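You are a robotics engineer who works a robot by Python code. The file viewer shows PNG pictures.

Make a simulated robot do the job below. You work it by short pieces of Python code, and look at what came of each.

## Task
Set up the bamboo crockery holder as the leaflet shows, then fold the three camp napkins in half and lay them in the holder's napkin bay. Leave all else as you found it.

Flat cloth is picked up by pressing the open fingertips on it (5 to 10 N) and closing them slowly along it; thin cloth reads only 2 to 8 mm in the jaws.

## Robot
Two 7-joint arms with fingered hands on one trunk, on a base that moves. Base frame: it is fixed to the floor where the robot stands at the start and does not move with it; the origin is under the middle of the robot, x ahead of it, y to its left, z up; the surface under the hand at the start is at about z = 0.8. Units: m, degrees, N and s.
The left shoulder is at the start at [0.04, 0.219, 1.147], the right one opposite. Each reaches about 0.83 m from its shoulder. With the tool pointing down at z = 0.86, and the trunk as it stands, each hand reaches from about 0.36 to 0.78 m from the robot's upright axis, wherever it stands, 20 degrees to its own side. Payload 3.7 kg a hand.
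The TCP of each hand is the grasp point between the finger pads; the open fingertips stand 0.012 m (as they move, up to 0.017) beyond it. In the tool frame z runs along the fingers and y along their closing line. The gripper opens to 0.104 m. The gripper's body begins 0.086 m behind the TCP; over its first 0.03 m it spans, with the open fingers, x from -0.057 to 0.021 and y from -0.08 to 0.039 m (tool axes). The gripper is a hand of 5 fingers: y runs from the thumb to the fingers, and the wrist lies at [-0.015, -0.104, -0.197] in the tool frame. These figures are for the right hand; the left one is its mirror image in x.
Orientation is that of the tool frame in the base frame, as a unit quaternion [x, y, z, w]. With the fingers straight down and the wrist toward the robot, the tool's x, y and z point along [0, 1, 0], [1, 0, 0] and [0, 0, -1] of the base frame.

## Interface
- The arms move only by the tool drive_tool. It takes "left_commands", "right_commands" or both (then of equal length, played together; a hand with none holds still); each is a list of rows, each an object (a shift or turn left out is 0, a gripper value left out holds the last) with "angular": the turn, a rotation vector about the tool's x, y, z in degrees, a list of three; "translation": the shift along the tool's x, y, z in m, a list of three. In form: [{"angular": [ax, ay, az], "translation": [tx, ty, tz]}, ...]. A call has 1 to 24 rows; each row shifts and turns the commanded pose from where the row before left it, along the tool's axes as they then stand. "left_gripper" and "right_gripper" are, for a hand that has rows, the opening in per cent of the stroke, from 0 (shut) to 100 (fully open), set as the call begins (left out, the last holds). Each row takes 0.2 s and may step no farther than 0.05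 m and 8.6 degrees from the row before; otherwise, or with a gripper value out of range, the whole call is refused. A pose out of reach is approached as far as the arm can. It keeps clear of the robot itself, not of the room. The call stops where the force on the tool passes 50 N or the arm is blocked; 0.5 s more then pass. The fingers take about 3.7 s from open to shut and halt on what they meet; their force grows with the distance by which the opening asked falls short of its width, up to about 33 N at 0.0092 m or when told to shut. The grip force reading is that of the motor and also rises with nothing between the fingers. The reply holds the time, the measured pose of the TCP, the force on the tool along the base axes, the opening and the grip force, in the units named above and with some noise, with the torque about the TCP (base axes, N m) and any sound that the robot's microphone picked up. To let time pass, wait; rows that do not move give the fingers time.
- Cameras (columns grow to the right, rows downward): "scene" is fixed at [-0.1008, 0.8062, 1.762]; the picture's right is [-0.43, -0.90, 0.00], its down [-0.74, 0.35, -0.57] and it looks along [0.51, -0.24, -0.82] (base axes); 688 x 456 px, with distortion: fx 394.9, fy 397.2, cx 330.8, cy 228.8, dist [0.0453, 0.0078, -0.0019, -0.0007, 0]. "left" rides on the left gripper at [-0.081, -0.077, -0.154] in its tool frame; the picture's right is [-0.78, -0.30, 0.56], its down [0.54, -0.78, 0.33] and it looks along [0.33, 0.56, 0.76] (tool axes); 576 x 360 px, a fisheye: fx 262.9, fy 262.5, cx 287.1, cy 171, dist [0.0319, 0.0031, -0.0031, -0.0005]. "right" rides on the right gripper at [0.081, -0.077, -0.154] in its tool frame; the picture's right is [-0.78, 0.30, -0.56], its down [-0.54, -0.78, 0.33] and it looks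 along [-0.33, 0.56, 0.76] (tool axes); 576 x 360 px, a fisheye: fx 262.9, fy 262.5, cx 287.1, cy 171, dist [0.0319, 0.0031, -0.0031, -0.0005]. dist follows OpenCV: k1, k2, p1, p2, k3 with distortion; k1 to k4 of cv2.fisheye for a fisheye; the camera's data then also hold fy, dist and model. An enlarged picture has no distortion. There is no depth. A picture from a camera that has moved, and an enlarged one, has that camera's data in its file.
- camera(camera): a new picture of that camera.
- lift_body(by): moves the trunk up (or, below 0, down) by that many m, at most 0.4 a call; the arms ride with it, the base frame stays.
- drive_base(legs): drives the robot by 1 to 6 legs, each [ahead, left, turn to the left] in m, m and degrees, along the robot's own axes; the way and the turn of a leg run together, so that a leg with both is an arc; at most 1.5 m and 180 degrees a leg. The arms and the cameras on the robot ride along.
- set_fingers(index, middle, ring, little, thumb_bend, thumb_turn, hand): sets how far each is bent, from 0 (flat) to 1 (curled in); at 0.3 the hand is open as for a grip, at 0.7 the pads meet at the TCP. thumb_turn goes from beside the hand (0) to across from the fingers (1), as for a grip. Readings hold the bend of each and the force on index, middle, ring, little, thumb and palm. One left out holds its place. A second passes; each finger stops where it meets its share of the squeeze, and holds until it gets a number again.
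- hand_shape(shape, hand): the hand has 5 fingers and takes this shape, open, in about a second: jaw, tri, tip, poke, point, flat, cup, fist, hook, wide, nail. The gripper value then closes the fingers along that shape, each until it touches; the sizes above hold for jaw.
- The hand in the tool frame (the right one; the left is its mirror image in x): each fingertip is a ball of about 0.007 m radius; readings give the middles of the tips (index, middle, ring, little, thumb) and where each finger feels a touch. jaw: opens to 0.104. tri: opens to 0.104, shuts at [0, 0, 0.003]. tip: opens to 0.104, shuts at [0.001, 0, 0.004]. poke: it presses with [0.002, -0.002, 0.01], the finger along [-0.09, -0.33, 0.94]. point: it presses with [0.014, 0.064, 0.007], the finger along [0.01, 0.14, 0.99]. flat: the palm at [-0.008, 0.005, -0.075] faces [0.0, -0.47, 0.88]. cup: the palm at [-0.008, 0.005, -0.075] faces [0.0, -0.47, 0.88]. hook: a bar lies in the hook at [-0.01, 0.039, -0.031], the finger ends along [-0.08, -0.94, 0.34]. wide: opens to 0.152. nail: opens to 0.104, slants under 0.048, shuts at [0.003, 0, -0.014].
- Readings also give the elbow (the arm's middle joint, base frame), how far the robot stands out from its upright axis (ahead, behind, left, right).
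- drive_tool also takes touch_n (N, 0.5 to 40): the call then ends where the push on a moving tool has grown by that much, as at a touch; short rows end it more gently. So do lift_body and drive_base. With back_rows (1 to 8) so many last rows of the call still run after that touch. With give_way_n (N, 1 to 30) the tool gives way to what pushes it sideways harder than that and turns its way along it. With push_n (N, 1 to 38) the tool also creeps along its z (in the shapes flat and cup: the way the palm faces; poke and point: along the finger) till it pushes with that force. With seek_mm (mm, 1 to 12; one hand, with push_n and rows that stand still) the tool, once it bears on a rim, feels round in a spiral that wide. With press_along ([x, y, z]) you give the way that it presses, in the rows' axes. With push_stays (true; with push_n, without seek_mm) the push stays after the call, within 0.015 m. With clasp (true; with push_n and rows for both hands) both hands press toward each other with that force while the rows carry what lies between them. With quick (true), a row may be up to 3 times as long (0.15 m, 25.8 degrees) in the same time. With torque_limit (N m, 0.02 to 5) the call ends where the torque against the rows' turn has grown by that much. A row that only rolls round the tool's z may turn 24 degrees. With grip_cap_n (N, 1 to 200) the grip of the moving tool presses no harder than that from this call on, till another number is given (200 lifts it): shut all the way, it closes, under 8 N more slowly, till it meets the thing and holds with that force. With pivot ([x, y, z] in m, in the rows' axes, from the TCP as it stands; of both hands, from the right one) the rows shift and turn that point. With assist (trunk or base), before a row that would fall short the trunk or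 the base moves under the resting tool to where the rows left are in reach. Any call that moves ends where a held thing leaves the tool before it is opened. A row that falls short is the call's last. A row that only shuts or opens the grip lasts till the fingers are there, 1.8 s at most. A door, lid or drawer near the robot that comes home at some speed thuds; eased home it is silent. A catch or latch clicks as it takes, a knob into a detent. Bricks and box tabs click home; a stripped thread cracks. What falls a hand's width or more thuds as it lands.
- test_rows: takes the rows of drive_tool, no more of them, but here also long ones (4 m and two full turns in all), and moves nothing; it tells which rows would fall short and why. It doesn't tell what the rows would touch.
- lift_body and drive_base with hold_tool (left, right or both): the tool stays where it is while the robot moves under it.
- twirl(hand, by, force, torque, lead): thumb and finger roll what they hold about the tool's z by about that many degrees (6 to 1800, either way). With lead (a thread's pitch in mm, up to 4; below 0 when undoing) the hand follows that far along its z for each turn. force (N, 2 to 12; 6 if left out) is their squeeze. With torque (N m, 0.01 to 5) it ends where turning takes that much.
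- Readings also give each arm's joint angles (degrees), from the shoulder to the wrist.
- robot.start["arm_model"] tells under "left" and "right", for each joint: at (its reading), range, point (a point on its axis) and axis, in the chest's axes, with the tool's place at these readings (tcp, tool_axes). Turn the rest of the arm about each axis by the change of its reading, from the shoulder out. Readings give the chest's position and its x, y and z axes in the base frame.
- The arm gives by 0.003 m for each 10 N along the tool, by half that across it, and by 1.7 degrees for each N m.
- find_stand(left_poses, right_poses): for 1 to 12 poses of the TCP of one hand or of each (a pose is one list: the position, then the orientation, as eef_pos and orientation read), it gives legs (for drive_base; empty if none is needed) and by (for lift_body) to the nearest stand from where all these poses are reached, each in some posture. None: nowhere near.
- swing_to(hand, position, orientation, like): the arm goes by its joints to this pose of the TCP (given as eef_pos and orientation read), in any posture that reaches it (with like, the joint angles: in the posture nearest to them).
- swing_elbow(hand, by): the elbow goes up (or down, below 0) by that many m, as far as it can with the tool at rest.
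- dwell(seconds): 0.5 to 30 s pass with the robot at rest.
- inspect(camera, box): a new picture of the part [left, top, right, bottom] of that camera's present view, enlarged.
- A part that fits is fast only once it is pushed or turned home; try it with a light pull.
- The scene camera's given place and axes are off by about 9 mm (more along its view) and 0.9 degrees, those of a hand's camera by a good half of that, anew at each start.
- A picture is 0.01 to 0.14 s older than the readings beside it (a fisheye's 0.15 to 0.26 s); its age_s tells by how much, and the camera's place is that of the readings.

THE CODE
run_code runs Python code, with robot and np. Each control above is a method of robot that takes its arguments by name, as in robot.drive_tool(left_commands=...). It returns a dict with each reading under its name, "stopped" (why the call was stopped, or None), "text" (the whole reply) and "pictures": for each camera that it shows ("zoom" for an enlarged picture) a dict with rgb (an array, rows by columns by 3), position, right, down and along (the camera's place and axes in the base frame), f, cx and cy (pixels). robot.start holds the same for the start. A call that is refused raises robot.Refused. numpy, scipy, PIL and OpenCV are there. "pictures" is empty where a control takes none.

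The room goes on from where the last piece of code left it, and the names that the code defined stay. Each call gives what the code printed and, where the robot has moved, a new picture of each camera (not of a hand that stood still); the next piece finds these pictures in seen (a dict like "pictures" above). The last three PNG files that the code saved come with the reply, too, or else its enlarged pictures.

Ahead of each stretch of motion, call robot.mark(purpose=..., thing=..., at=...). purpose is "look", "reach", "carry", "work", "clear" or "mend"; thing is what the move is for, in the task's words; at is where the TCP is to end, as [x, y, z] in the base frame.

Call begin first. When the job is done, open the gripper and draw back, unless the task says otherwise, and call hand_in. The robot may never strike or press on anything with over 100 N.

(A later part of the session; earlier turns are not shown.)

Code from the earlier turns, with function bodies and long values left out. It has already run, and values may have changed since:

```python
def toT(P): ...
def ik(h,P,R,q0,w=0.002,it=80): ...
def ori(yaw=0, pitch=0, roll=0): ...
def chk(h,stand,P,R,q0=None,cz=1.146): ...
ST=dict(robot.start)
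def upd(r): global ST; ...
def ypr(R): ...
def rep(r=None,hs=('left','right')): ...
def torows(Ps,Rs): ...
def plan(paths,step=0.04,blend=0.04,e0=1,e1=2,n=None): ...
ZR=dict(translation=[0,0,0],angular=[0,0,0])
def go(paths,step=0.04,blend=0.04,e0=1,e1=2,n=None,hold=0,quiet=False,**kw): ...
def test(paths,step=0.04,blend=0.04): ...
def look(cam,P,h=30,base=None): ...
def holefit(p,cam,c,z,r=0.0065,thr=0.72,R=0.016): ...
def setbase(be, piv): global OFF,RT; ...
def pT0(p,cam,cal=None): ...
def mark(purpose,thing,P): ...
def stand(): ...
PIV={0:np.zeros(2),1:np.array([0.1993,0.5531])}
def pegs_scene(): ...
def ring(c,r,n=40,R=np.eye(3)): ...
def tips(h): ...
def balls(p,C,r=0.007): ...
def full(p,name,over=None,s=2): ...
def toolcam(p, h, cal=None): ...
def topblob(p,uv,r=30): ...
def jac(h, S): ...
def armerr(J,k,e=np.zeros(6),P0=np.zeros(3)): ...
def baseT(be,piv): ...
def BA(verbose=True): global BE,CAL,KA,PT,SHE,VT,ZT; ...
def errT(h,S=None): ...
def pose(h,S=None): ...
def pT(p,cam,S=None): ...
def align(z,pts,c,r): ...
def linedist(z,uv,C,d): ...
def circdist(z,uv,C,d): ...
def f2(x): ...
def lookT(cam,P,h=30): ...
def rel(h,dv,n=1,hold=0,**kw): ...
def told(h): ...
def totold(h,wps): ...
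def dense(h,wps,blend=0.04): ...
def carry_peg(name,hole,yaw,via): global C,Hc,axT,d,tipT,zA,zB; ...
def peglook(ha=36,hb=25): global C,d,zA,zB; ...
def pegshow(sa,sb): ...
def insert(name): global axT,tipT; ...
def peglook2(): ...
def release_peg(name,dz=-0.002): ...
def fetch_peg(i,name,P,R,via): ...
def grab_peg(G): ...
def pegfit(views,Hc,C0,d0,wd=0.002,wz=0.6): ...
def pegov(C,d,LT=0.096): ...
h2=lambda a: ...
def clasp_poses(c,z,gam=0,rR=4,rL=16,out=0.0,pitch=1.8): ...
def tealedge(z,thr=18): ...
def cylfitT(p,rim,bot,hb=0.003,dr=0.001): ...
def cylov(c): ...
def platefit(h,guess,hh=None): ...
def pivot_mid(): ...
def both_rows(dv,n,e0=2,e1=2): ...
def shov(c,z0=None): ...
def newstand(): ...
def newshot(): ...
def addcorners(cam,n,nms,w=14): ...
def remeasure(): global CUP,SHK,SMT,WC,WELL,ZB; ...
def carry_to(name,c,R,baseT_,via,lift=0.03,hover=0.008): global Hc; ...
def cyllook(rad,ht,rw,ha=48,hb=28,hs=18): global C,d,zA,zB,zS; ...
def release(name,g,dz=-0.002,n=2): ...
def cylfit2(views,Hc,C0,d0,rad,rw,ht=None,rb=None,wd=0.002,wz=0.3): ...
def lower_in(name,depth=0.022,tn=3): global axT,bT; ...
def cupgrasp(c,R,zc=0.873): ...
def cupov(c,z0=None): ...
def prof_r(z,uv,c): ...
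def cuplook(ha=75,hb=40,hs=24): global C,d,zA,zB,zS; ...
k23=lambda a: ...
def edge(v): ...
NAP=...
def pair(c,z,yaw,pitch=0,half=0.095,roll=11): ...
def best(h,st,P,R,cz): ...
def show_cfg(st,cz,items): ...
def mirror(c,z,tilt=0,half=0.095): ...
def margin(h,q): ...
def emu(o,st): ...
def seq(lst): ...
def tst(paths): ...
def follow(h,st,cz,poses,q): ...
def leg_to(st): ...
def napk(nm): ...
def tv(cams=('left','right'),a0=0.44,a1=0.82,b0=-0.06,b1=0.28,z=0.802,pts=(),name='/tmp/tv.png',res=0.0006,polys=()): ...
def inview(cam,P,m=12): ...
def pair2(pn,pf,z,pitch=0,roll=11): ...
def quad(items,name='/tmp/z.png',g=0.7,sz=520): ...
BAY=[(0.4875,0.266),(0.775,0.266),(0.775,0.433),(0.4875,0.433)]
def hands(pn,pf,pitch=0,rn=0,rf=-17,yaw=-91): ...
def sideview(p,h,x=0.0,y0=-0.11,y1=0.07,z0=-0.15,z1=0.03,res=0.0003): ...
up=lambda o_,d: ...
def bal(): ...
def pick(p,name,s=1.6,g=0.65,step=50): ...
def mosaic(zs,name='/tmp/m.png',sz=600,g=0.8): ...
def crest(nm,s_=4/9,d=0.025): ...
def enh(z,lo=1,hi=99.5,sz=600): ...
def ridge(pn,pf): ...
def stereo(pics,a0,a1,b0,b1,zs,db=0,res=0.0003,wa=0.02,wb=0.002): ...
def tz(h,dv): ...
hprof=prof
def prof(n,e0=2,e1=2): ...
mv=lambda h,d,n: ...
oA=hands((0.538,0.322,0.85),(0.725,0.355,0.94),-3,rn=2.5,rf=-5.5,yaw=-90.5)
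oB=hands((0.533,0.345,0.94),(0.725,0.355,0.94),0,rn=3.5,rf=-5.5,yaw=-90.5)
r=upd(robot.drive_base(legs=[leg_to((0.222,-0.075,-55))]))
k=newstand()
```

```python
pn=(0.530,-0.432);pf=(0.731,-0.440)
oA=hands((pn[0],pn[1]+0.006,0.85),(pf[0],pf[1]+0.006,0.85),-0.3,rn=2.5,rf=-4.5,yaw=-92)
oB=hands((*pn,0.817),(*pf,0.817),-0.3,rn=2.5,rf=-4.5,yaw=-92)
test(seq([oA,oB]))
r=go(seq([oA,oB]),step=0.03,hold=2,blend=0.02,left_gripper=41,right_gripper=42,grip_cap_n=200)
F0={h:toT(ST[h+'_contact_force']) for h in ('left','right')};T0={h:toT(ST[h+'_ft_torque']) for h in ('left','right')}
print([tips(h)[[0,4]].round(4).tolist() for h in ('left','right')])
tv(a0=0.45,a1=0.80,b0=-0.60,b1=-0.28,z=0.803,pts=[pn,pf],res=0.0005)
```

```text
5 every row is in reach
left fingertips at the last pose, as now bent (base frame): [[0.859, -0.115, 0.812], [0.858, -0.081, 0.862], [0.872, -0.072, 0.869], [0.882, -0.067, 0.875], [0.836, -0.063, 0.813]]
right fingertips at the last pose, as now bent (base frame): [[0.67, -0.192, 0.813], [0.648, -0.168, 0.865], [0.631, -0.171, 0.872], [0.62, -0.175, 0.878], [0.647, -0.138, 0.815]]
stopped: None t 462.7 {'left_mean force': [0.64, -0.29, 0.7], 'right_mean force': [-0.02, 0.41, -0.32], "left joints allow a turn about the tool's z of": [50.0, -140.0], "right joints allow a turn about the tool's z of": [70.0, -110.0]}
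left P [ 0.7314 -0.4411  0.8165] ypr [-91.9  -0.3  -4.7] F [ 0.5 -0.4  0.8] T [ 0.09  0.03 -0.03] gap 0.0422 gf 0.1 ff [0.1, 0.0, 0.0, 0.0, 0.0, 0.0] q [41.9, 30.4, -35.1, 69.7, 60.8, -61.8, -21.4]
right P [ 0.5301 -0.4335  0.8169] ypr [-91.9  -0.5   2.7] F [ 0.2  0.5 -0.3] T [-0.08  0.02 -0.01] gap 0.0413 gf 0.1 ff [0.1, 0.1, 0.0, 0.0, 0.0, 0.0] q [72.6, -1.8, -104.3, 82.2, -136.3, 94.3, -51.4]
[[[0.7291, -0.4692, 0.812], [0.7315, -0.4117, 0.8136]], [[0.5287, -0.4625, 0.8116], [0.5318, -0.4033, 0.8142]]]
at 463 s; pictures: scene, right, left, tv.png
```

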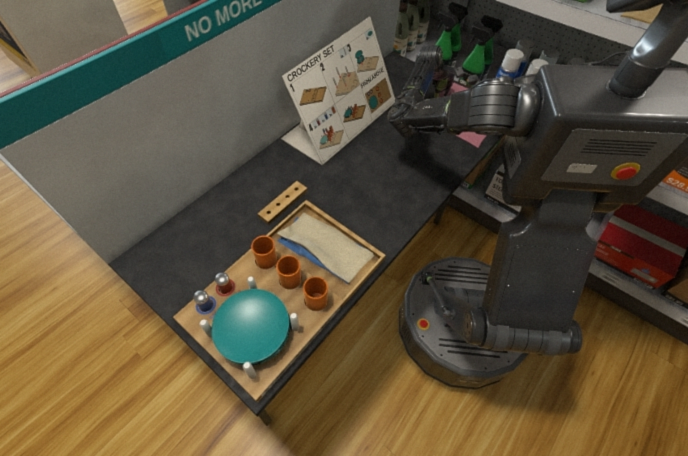

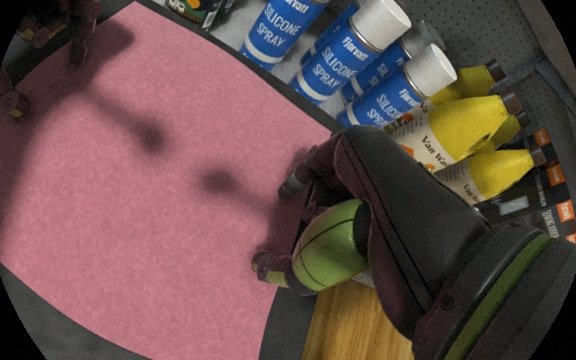

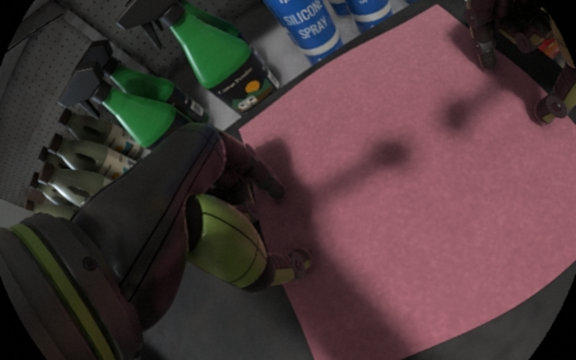

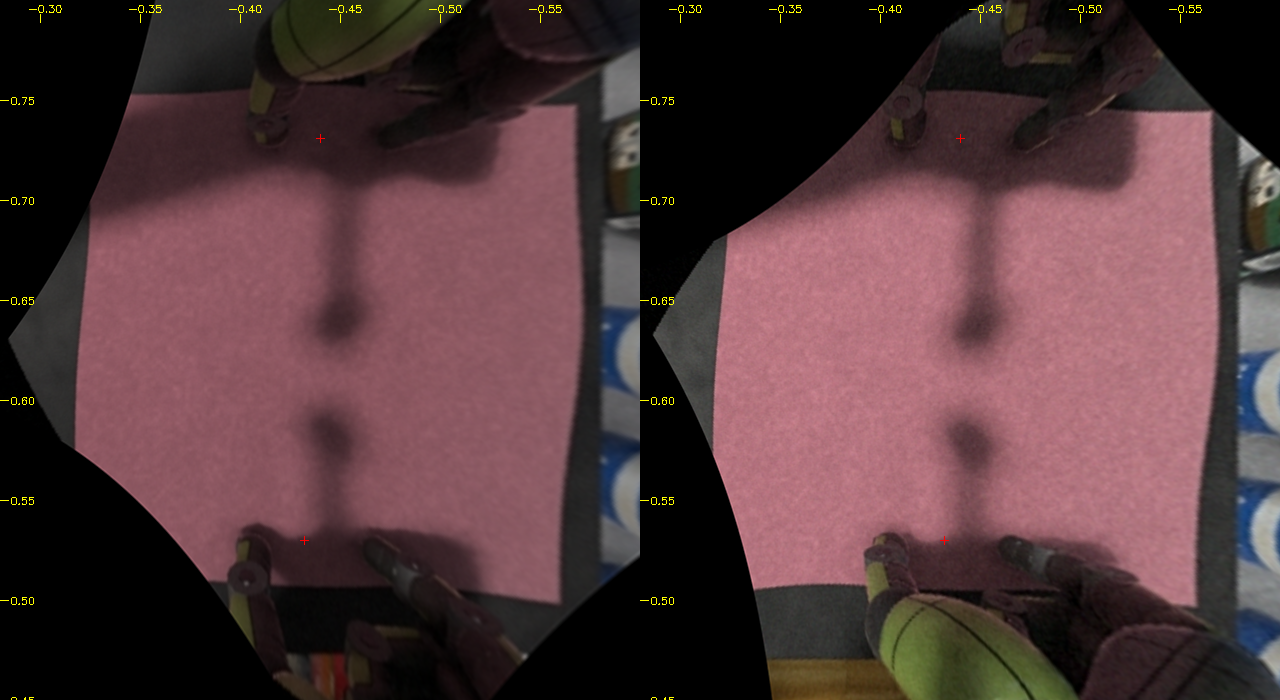

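```python
mark('work','pink napkin',(pn[0],pn[1]+0.01,0.8115))
rowL=dict(translation=[0,0,0.003],angular=[-0.3,0,0]);rowR=dict(translation=[0,0,0.003],angular=[-0.4,0,0])
r=upd(robot.drive_tool(left_commands=[rowL]+[ZR]*4,right_commands=[rowR]+[ZR]*4,push_n=4.5,left_gripper=41,right_gripper=42));rep(r);bal()
if min(ST['left_finger_gap'],ST['right_finger_gap'])>0.037 and min(ST['left_contact_force'][2],ST['right_contact_force'][2])>2.5:
    r=upd(robot.drive_tool(left_commands=mv('left',(0,0.0105,0),3)+[ZR]*2,right_commands=mv('right',(0,0.0105,0),3)+[ZR]*2,push_n=4.5,left_gripper=21,right_gripper=21));rep(r);bal()
ridge(pn,pf)
tv(a0=0.45,a1=0.80,b0=-0.60,b1=-0.28,z=0.803,pts=[pn,pf],res=0.0005)
```

```text
stopped: None t 464.0 {'left_mean force': [0.52, -0.07, 3.84], 'right_mean force': [-0.72, 0.07, 4.8], "left joints allow a turn about the tool's z of": [40.0, -140.0], "right joints allow a turn about the tool's z of": [60.0, -110.0]}
left P [ 0.7303 -0.4417  0.8128] ypr [-91.8  -0.   -4.8] F [0.4 0.1 4.4] T [ 0.04  0.05 -0.06] gap 0.0432 gf 0.1 ff [0.0, 0.1, 0.0, 0.0, 0.0, 0.1] q [41.6, 30.1, -35.1, 69.1, 60.9, -61.1, -22.1]
right P [ 0.5303 -0.4336  0.8127] ypr [-91.8   0.    2.6] F [-0.5  0.2  3.8] T [0.05 0.01 0.  ] gap 0.0446 gf 0.0 ff [0.0, 0.1, 0.0, 0.0, 0.1, 0.0] q [72.3, -2.3, -104.9, 81.3, -136.8, 94.0, -51.3]
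left Fz 3.6 load at b-0.015 [[0.7281, -0.4699, 0.8085], [0.7313, -0.4117, 0.8107]] None [0.54, 0.93, 0.95, 0.96, 0.53, 1.0]
right Fz 4.1 load at b+0.031 [[0.5298, -0.4623, 0.8097], [0.5319, -0.4034, 0.8097]] None [0.53, 0.93, 0.95, 0.96, 0.53, 1.0]
stopped: stopped in row 4 (left hand): the held thing left the tool; the commanded pose is now the measured one t 465.2 {"left joints allow a turn about the tool's z of": [50.0, -140.0], "right joints allow a turn about the tool's z of": [60.0, -110.0], 'stopped in row 4 (left hand)': 'the held thing left the tool; the commanded pose is now the measured one'}
left P [ 0.7307 -0.4338  0.8095] ypr [-91.8  -0.3  -4.7] F [ 0.6 -0.2  0.9] T [ 0.07  0.06 -0.05] gap 0.0144 gf 23.5 ff [0.1, 0.0, 0.0, 0.0, 0.0, 0.1] q [40.4, 31.2, -34.8, 70.8, 60.9, -61.2, -21.6]
right P [ 0.5303 -0.4269  0.8106] ypr [-91.8   0.    2.4] F [ 0.1  0.5 -0.3] T [-0.09  0.03 -0.02] gap 0.0134 gf 24.5 ff [0.0, 0.1, 0.0, 0.1, 0.1, 0.0] q [71.9, -3.0, -105.2, 81.6, -136.9, 94.7, -50.3]
left Fz 0.1 load at b-0.044 [[0.7294, -0.4376, 0.8093], [0.7299, -0.4287, 0.8105]] None [0.72, 0.96, 0.98, 0.99, 0.66, 1.0]
right Fz 0.0 load at b-0.019 [[0.5326, -0.4314, 0.811], [0.5299, -0.4229, 0.8117]] None [0.72, 0.97, 0.99, 1.0, 0.67, 1.0]
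at 465 s; pictures: scene, right, left, m.png, tv.png
```

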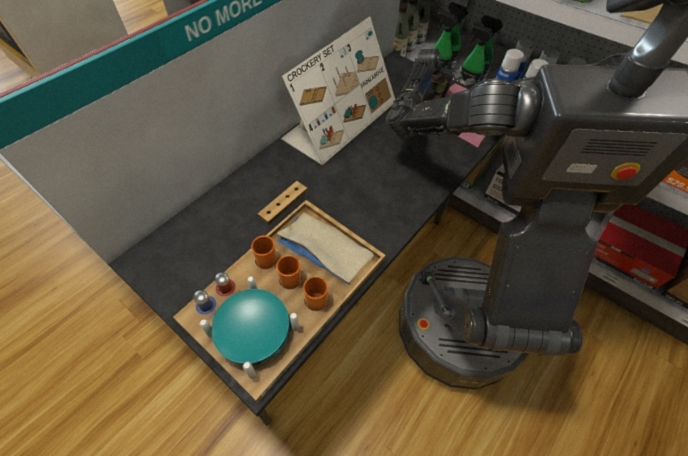

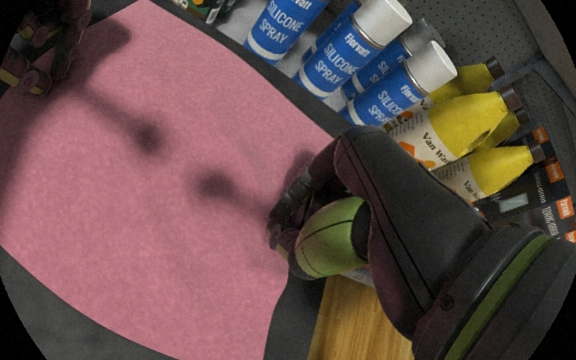

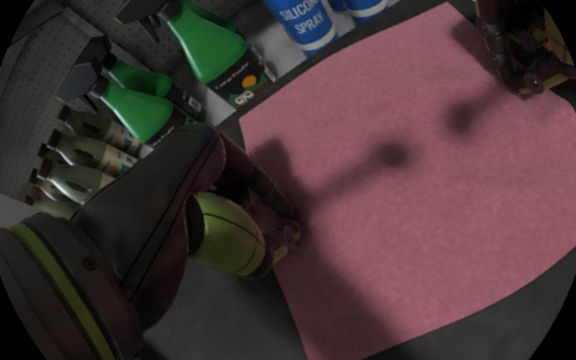

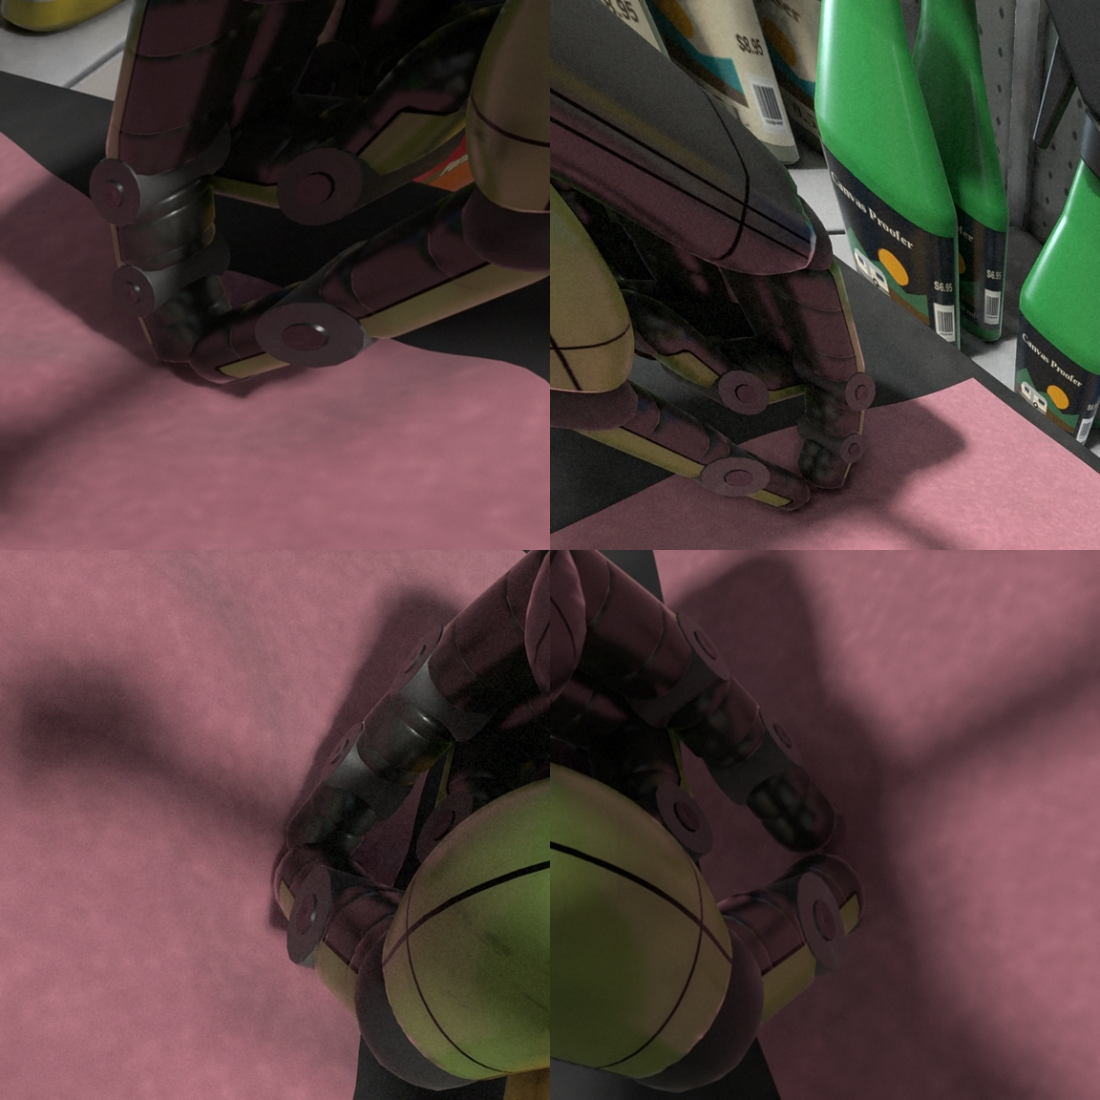

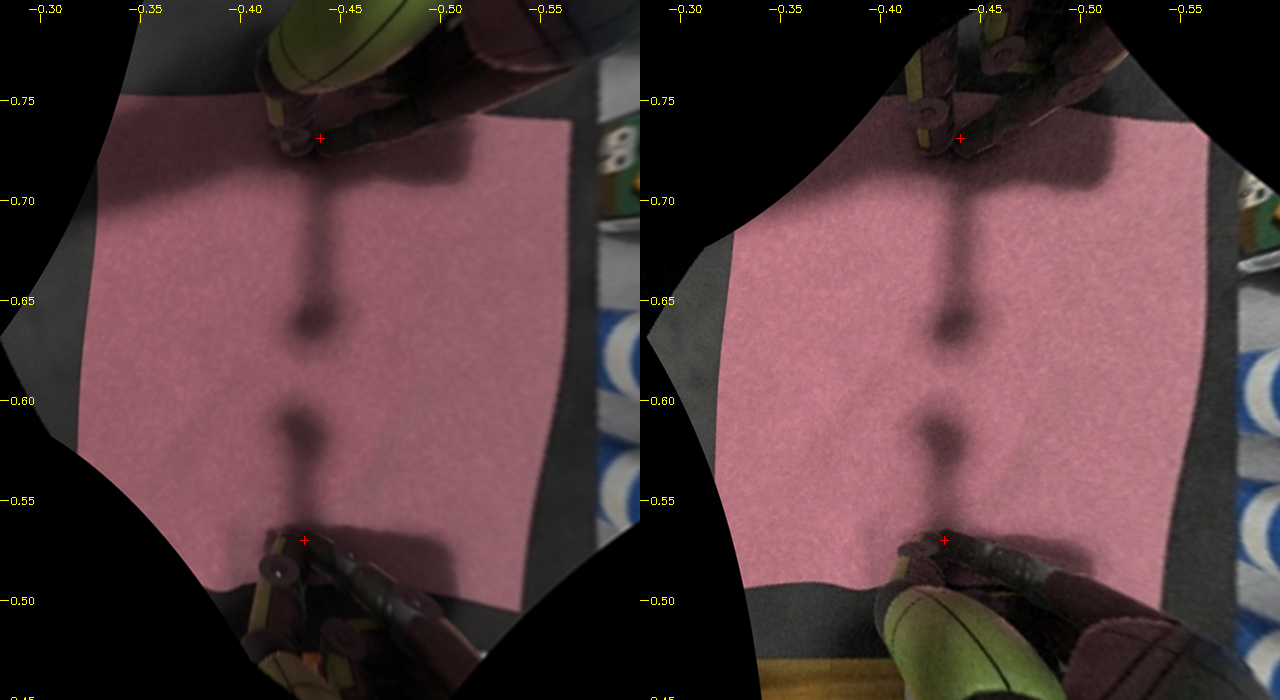

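```python
mark('mend','pink napkin',(0.530,-0.425,0.845))
row=dict(translation=[0,0,-0.012],angular=[0,0,0])
r=upd(robot.drive_tool(left_commands=[row],right_commands=[row],grip_cap_n=7))
o=hands((0.530,-0.424,0.845),(0.731,-0.435,0.845),-0.3,rn=2.5,rf=-4.5,yaw=-92)
r=go(seq([o]),n=5,left_gripper=43,right_gripper=43)
tv(a0=0.45,a1=0.80,b0=-0.60,b1=-0.28,z=0.803,pts=[pn,pf],res=0.0005)
pp=(lookT('left',(0.57,-0.43,0.805),110),lookT('right',(0.57,-0.43,0.805),130))
zs_=np.arange(0.785,0.82,0.0007);sc=[]
for db in np.arange(-0.004,0.0041,0.0005):
    S=stereo(pp,0.57,0.62,-0.52,-0.49,zs_,db,wb=0.01);m=S.mean((1,2));sc.append((round(db,4),round(float(m.max()),2),round(zs_[m.argmax()],4)))
db=max(sc,key=lambda t:t[1]);print(db)
hprof(pp,0.52,0.62,-0.52,-0.34,(0.545,0.57,0.60),db[0])
```

```text
stopped: None t 467.5 {"left joints allow a turn about the tool's z of": [50.0, -150.0], "right joints allow a turn about the tool's z of": [80.0, -100.0]}
left P [ 0.7314 -0.4349  0.8448] ypr [-91.9  -0.2  -4.7] F [ 0.3 -0.5  0.6] T [ 0.09  0.03 -0.05] gap 0.0446 gf 0.1 ff [0.0, 0.1, 0.1, 0.0, 0.1, 0.0] q [42.6, 32.6, -34.3, 74.7, 61.1, -65.5, -18.2]
right P [ 0.5302 -0.4243  0.8452] ypr [-91.9   0.1   2.4] F [ 0.3  0.5 -0.4] T [-0.09  0.04 -0.03] gap 0.0446 gf 0.0 ff [0.0, 0.0, 0.0, 0.0, 0.1, 0.0] q [73.0, -1.7, -99.9, 85.8, -137.1, 100.2, -52.5]
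(np.float64(-0.002), 0.54, np.float64(0.799))
at 467 s; pictures: scene, right, left, tv.png, p.png
```

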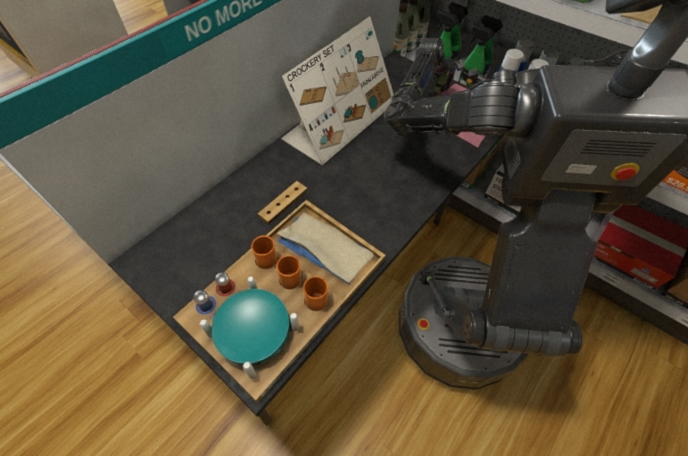

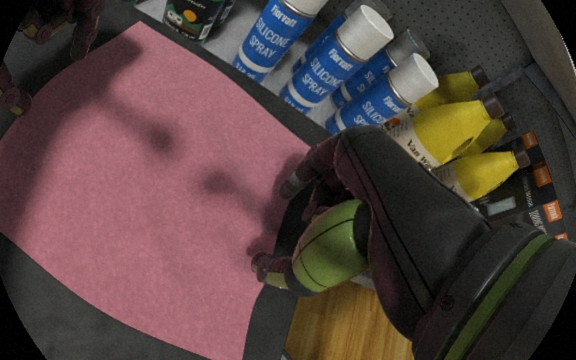

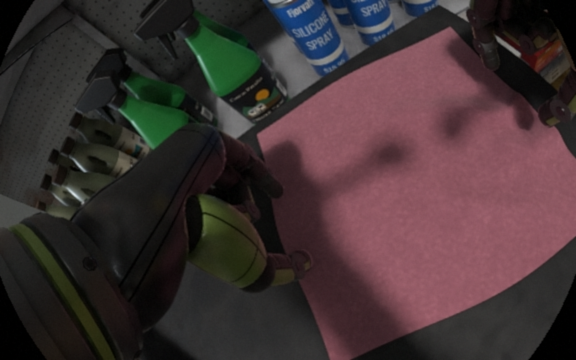

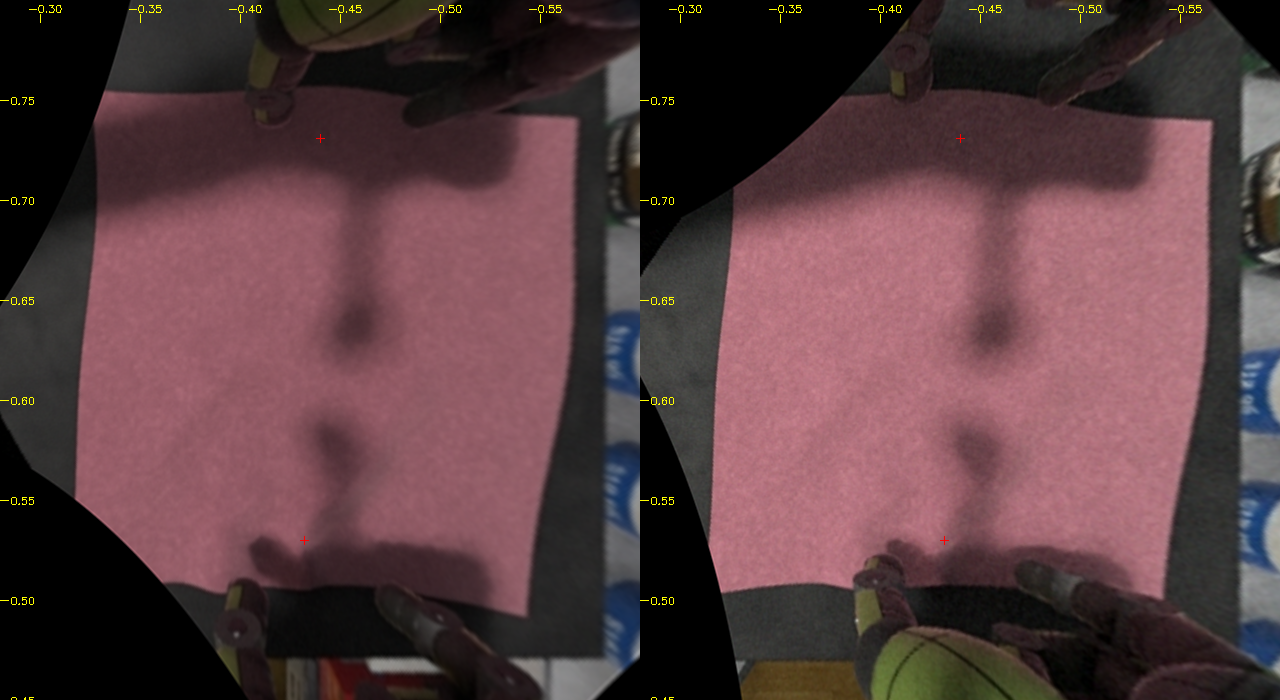

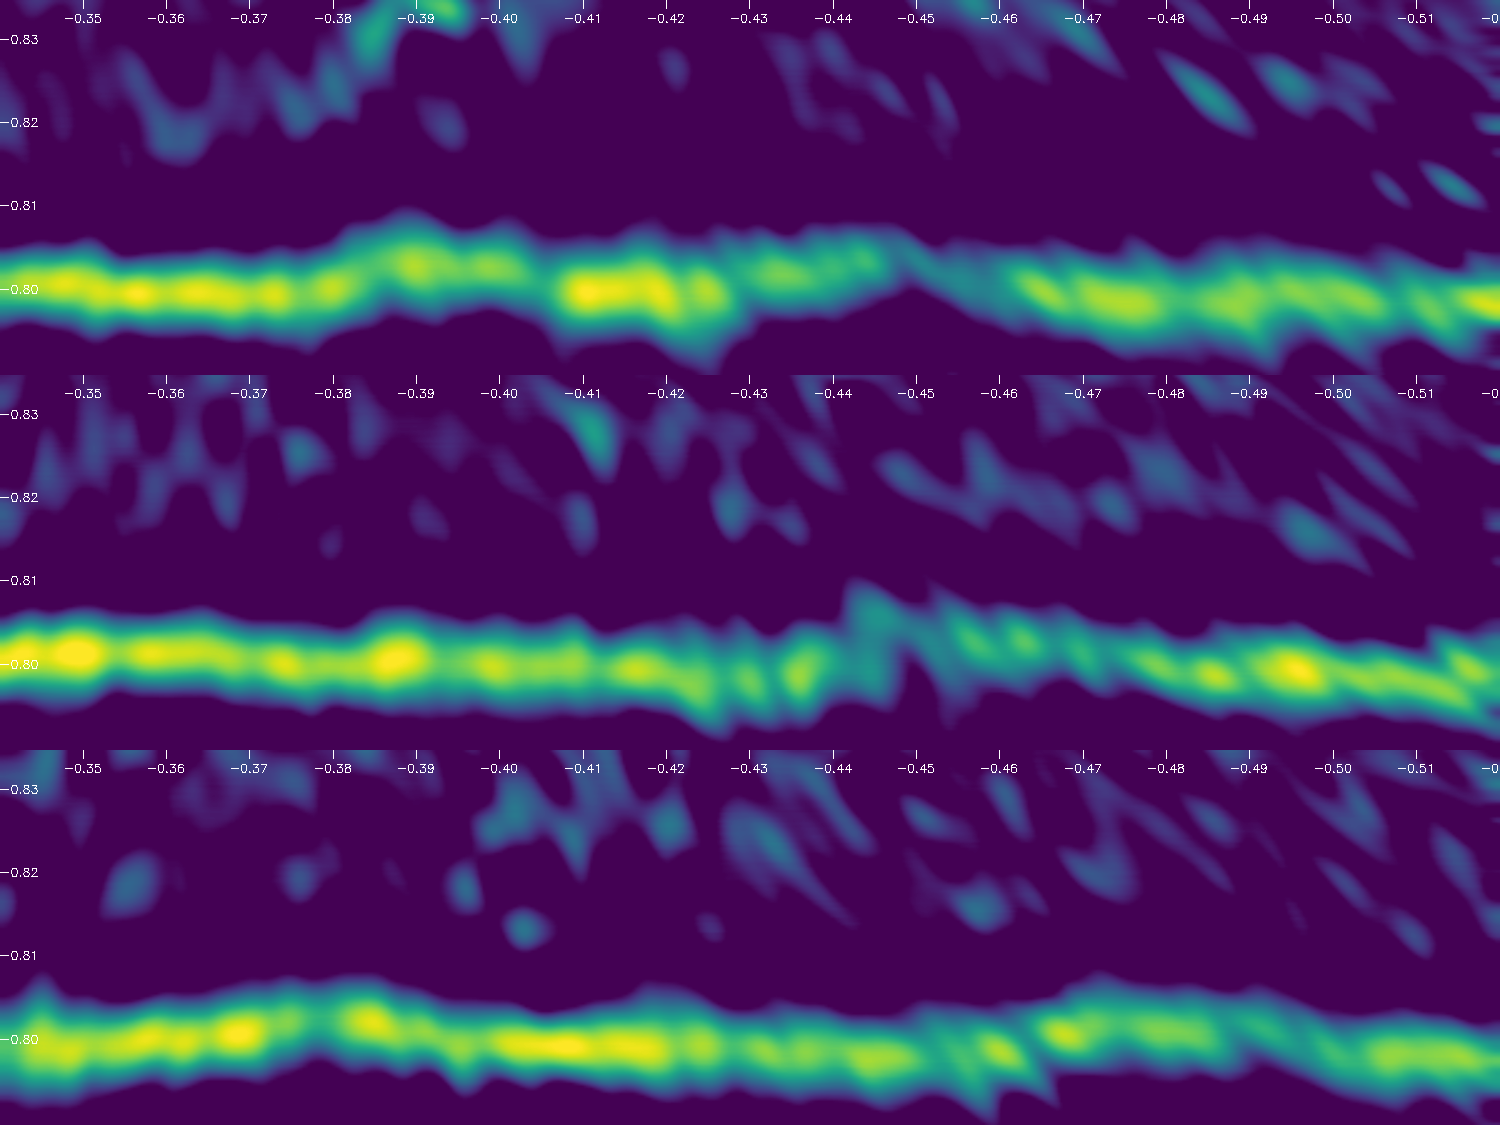

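```python
pn=(0.531,-0.426);pf=(0.730,-0.443)
mark('work','pink napkin',(pn[0],pn[1]+0.015,0.8115))
oB=hands((*pn,0.817),(*pf,0.817),0,rn=2.5,rf=-4.5,yaw=-93)
r=go(seq([oB]),n=3,hold=2,left_gripper=44,right_gripper=44,grip_cap_n=200,quiet=True)
F0={h:toT(ST[h+'_contact_force']) for h in ('left','right')};T0={h:toT(ST[h+'_ft_torque']) for h in ('left','right')}
rowL=dict(translation=[0,0,0.004],angular=[-0.1,0,0]);rowR=dict(translation=[0,0,0.004],angular=[0.15,0,0])
r=upd(robot.drive_tool(left_commands=[rowL]+[ZR]*4,right_commands=[rowR]+[ZR]*4,push_n=6));rep(r);bal()
if min(ST['left_finger_gap'],ST['right_finger_gap'])>0.040 and min(ST['left_contact_force'][2],ST['right_contact_force'][2])>3.5:
    r=upd(robot.drive_tool(left_commands=mv('left',(0,0.007,0),3)+[ZR]*2,right_commands=mv('right',(0,0.007,0),3)+[ZR]*2,push_n=6,grip_cap_n=7,left_gripper=30,right_gripper=30));rep(r);bal()
ridge(pn,pf)
tv(a0=0.45,a1=0.80,b0=-0.60,b1=-0.28,z=0.803,pts=[pn,pf],res=0.0005)
```

```text
stopped: None t 470.1 {'left_mean force': [1.55, 0.55, 6.45], 'right_mean force': [-1.26, -0.36, 6.95], 'right_touch': [[0.0038, 0.0318, 0.0128], None, None, None, None], "left joints allow a turn about the tool's z of": [50.0, -140.0], "right joints allow a turn about the tool's z of": [60.0, -110.0]}
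left P [ 0.7304 -0.4433  0.8129] ypr [-93.1   0.3  -4. ] F [ 2.  -0.2  6.5] T [0.03 0.03 0.  ] gap 0.0444 gf 0.1 ff [0.1, 0.1, 0.1, 0.0, 0.0, 0.0] q [41.9, 29.9, -35.1, 68.7, 61.1, -61.1, -23.7]
right P [ 0.5311 -0.4257  0.813 ] ypr [-93.1  -0.1   2.6] F [-1.1 -0.   7.4] T [-0.09  0.05  0.  ] gap 0.043 gf 0.0 ff [1.1, 0.0, 0.0, 0.1, 0.0, 0.0] q [67.2, -2.3, -98.7, 81.0, -142.8, 98.7, -53.9]
left Fz 5.9 load at b-0.009 [[0.7291, -0.4721, 0.8095], [0.7311, -0.4121, 0.8099]] None [0.52, 0.93, 0.95, 0.96, 0.52, 1.0]
right Fz 7.6 load at b-0.003 [[0.53, -0.4544, 0.8087], [0.5329, -0.3956, 0.8096]] [[0.0038, 0.0318, 0.0128], None, None, None, None] [0.52, 0.93, 0.95, 0.96, 0.54, 1.0]
stopped: stopped in row 5 (left hand): the held thing left the tool; the commanded pose is now the measured one t 471.7 {'left_mean force': [0.32, 1.39, 4.8], 'right_mean force': [-1.29, 1.59, 3.39], "left joints allow a turn about the tool's z of": [50.0, -140.0], "right joints allow a turn about the tool's z of": [60.0, -110.0], 'stopped in row 5 (left hand)': 'the held thing left the tool; the commanded pose is now the measured one'}
left P [ 0.7305 -0.4367  0.8129] ypr [-93.3   0.   -4.2] F [ 0.5 -1.6  4.5] T [ 0.13  0.01 -0.04] gap 0.0281 gf 0.0 ff [0.1, 0.0, 0.1, 0.0, 0.1, 0.0] q [41.0, 31.0, -34.8, 70.4, 61.4, -61.6, -23.2]
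right P [ 0.532  -0.4179  0.812 ] ypr [-93.1  -0.3   2.6] F [0.1 1.  0.6] T [-0.07 -0.    0.  ] gap 0.024 gf 3.4 ff [0.1, 0.0, 0.0, 0.0, 0.2, 0.1] q [66.9, -3.1, -98.8, 81.3, -142.6, 99.4, -53.1]
left Fz 3.9 load at b+0.015 [[0.7291, -0.4586, 0.8089], [0.7318, -0.4148, 0.8095]] None [0.58, 0.93, 0.95, 0.97, 0.6, 1.0]
right Fz 0.8 load at b-0.020 [[0.5318, -0.4328, 0.8099], [0.534, -0.4016, 0.8096]] None [0.66, 0.98, 0.99, 1.0, 0.61, 1.0]
at 472 s; pictures: scene, right, left, m.png, tv.png
```

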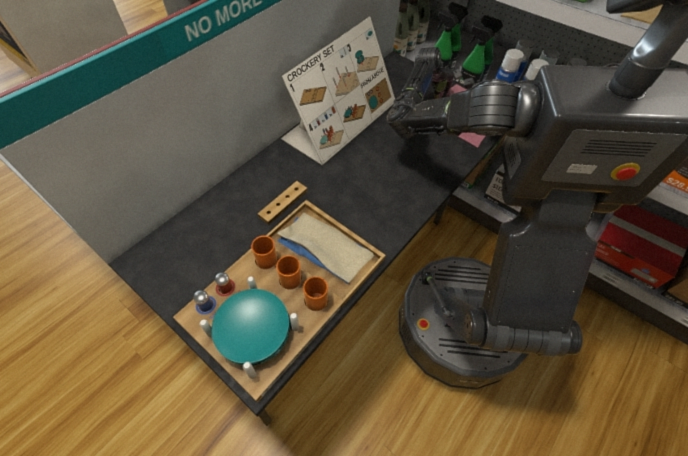

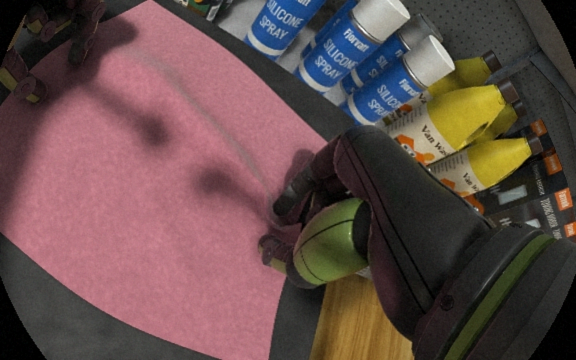

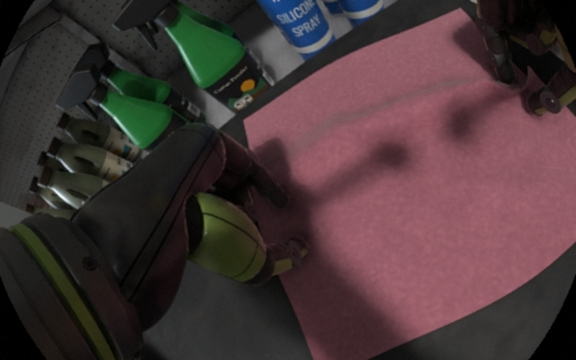

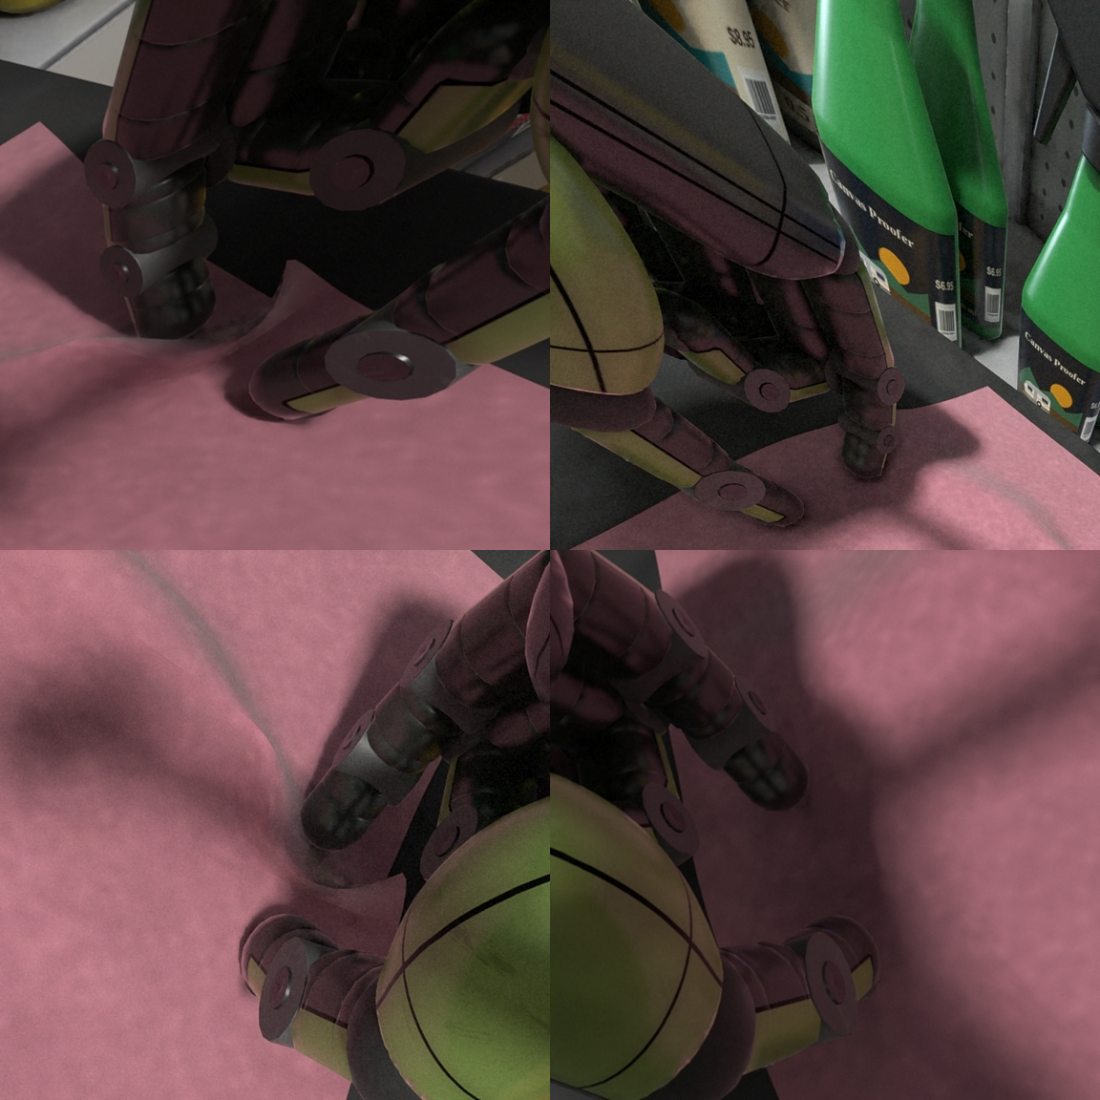

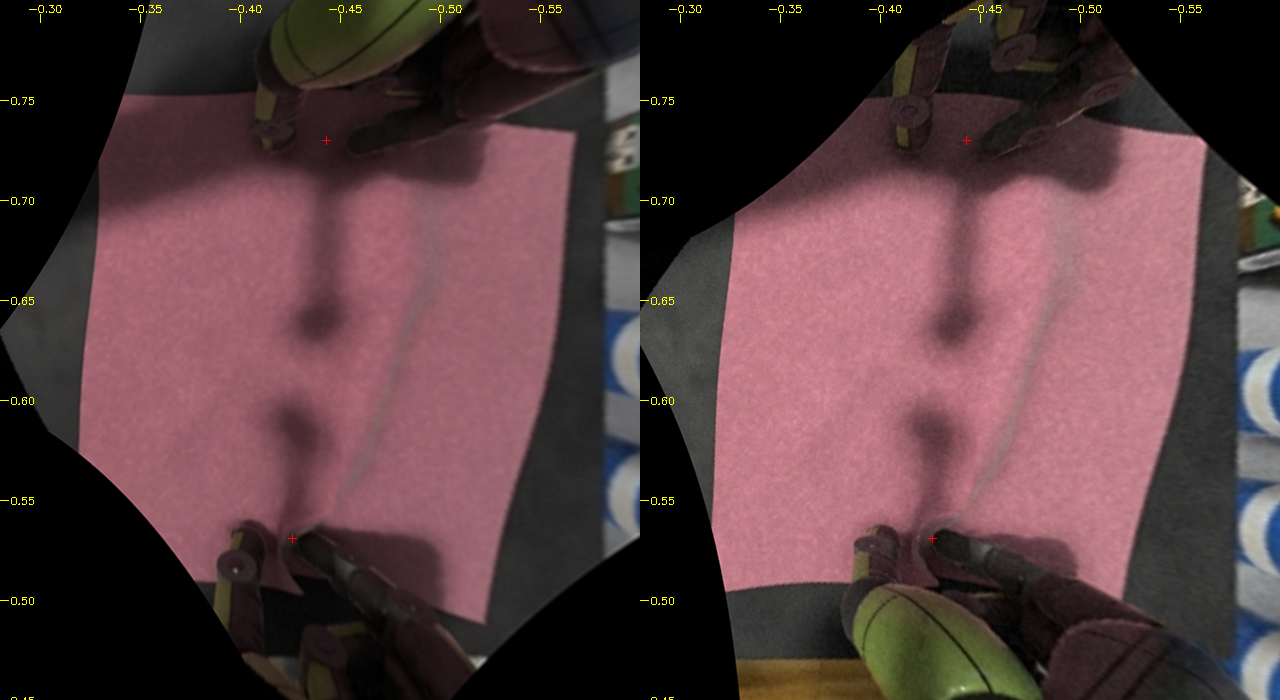

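```python
mark('mend','pink napkin',(0.728,-0.43,0.812))
r=upd(robot.drive_tool(left_commands=[dict(translation=[0,0,-0.008],angular=[0,0,0])],left_gripper=29,grip_cap_n=200))
pf=(0.727,-0.4425)
oB=hands((*pn,0.817),(*pf,0.8175),-0.6,rn=2.5,rf=-4,yaw=-93)
r=go({'left':[oB['left']]},n=2,hold=2,left_gripper=46,quiet=True)
F0['left']=toT(ST['left_contact_force']);T0['left']=toT(ST['left_ft_torque'])
r=upd(robot.drive_tool(left_commands=[dict(translation=[0,0,0.0045],angular=[0,0,0])]+[ZR]*4,push_n=6));rep(r);bal()
```

```text
stopped: None t 474.9 {'left_mean force': [0.7, 0.38, 6.63], 'right_mean force': [0.64, 0.77, 2.27], 'right_touch': [[0.0019, 0.0144, 0.0123], None, None, None, None], "left joints allow a turn about the tool's z of": [50.0, -120.0]}
left P [ 0.7274 -0.4431  0.8127] ypr [-92.8  -0.   -3.6] F [1.2 0.2 6.1] T [-0.11  0.01  0.02] gap 0.048 gf 0.1 ff [0.0, 0.0, 0.0, 0.0, 0.0, 0.1] q [41.5, 29.9, -35.4, 70.1, 59.8, -61.3, -21.9]
right P [ 0.5321 -0.4172  0.8127] ypr [-93.1  -0.2   2.7] F [0.5 0.4 2.5] T [-0.11 -0.    0.01] gap 0.0166 gf 0.8 ff [1.0, 0.1, 0.1, 0.0, 0.0, 0.0] q [66.9, -3.1, -98.9, 81.3, -142.6, 99.4, -53.1]
left Fz 5.5 load at b-0.033 [[0.7255, -0.4741, 0.8087], [0.7287, -0.4108, 0.8098]] None [0.52, 0.93, 0.95, 0.96, 0.51, 1.0]
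right Fz 2.7 load at b-0.020 [[0.5314, -0.4299, 0.8081], [0.5327, -0.4011, 0.8102]] [[0.0019, 0.0144, 0.0123], None, None, None, None] [0.65, 0.94, 0.96, 0.97, 0.63, 1.0]
at 475 s; pictures: scene, right, left
```

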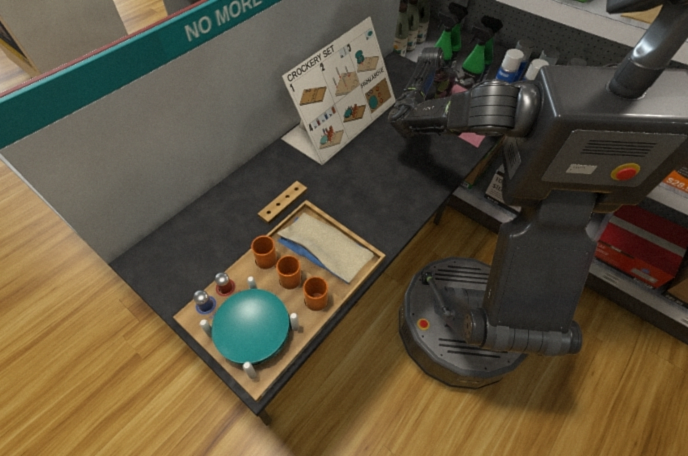

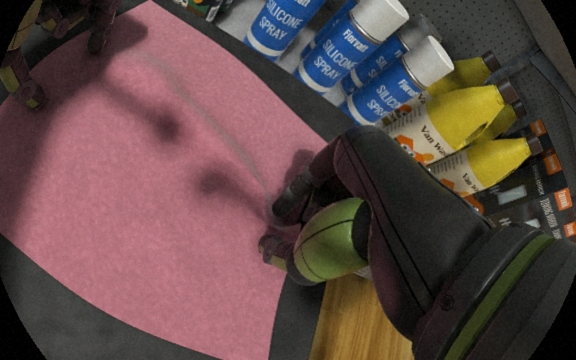

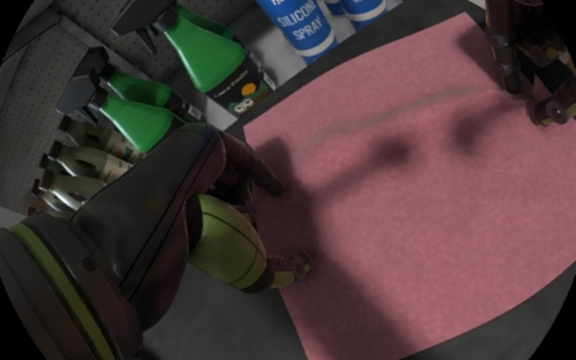

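```python
mark('work','pink napkin',(0.727,-0.427,0.8115))
rows=mv('left',(0,0.009,0),3);rows=[dict(translation=x['translation'],angular=[-0.04,0,0]) for x in rows]
r=upd(robot.drive_tool(left_commands=rows+[ZR]*2,push_n=6,grip_cap_n=7,left_gripper=29));rep(r);bal()
ridge(pn,pf)
tv(a0=0.45,a1=0.80,b0=-0.60,b1=-0.28,z=0.803,pts=[pn,pf],res=0.0005)
```

```text
stopped: stopped in row 5 (left hand): the held thing left the tool; the commanded pose is now the measured one t 476.7 {'left_mean force': [1.63, -2.4, 4.81], 'right_mean force': [0.42, 0.83, 2.55], "left joints allow a turn about the tool's z of": [50.0, -130.0], 'stopped in row 5 (left hand)': 'the held thing left the tool; the commanded pose is now the measured one'}
left P [ 0.7265 -0.4348  0.8121] ypr [-92.8   0.1  -3.9] F [ 0.3 -0.7  0.8] T [ 0.08  0.03 -0.03] gap 0.0278 gf 7.1 ff [0.1, 0.0, 0.0, 0.1, 0.0, 0.1] q [40.1, 31.2, -34.9, 72.3, 60.1, -61.4, -21.4]
right P [ 0.5321 -0.4172  0.8128] ypr [-93.1  -0.2   2.6] F [0.2 0.7 0.7] T [-0.1  -0.01  0.  ] gap 0.0166 gf 1.3 ff [0.3, 0.0, 0.1, 0.0, 0.0, 0.0] q [67.0, -3.1, -98.9, 81.5, -142.5, 99.6, -53.1]
left Fz 0.2 load at b+0.028 [[0.7238, -0.4529, 0.8093], [0.7277, -0.4226, 0.8113]] None [0.63, 0.96, 0.97, 0.98, 0.62, 1.0]
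right Fz 0.9 load at b-0.053 [[0.5314, -0.4299, 0.8082], [0.5327, -0.4011, 0.8103]] None [0.65, 0.94, 0.96, 0.97, 0.63, 1.0]
at 478 s; pictures: scene, left, m.png, tv.png
```

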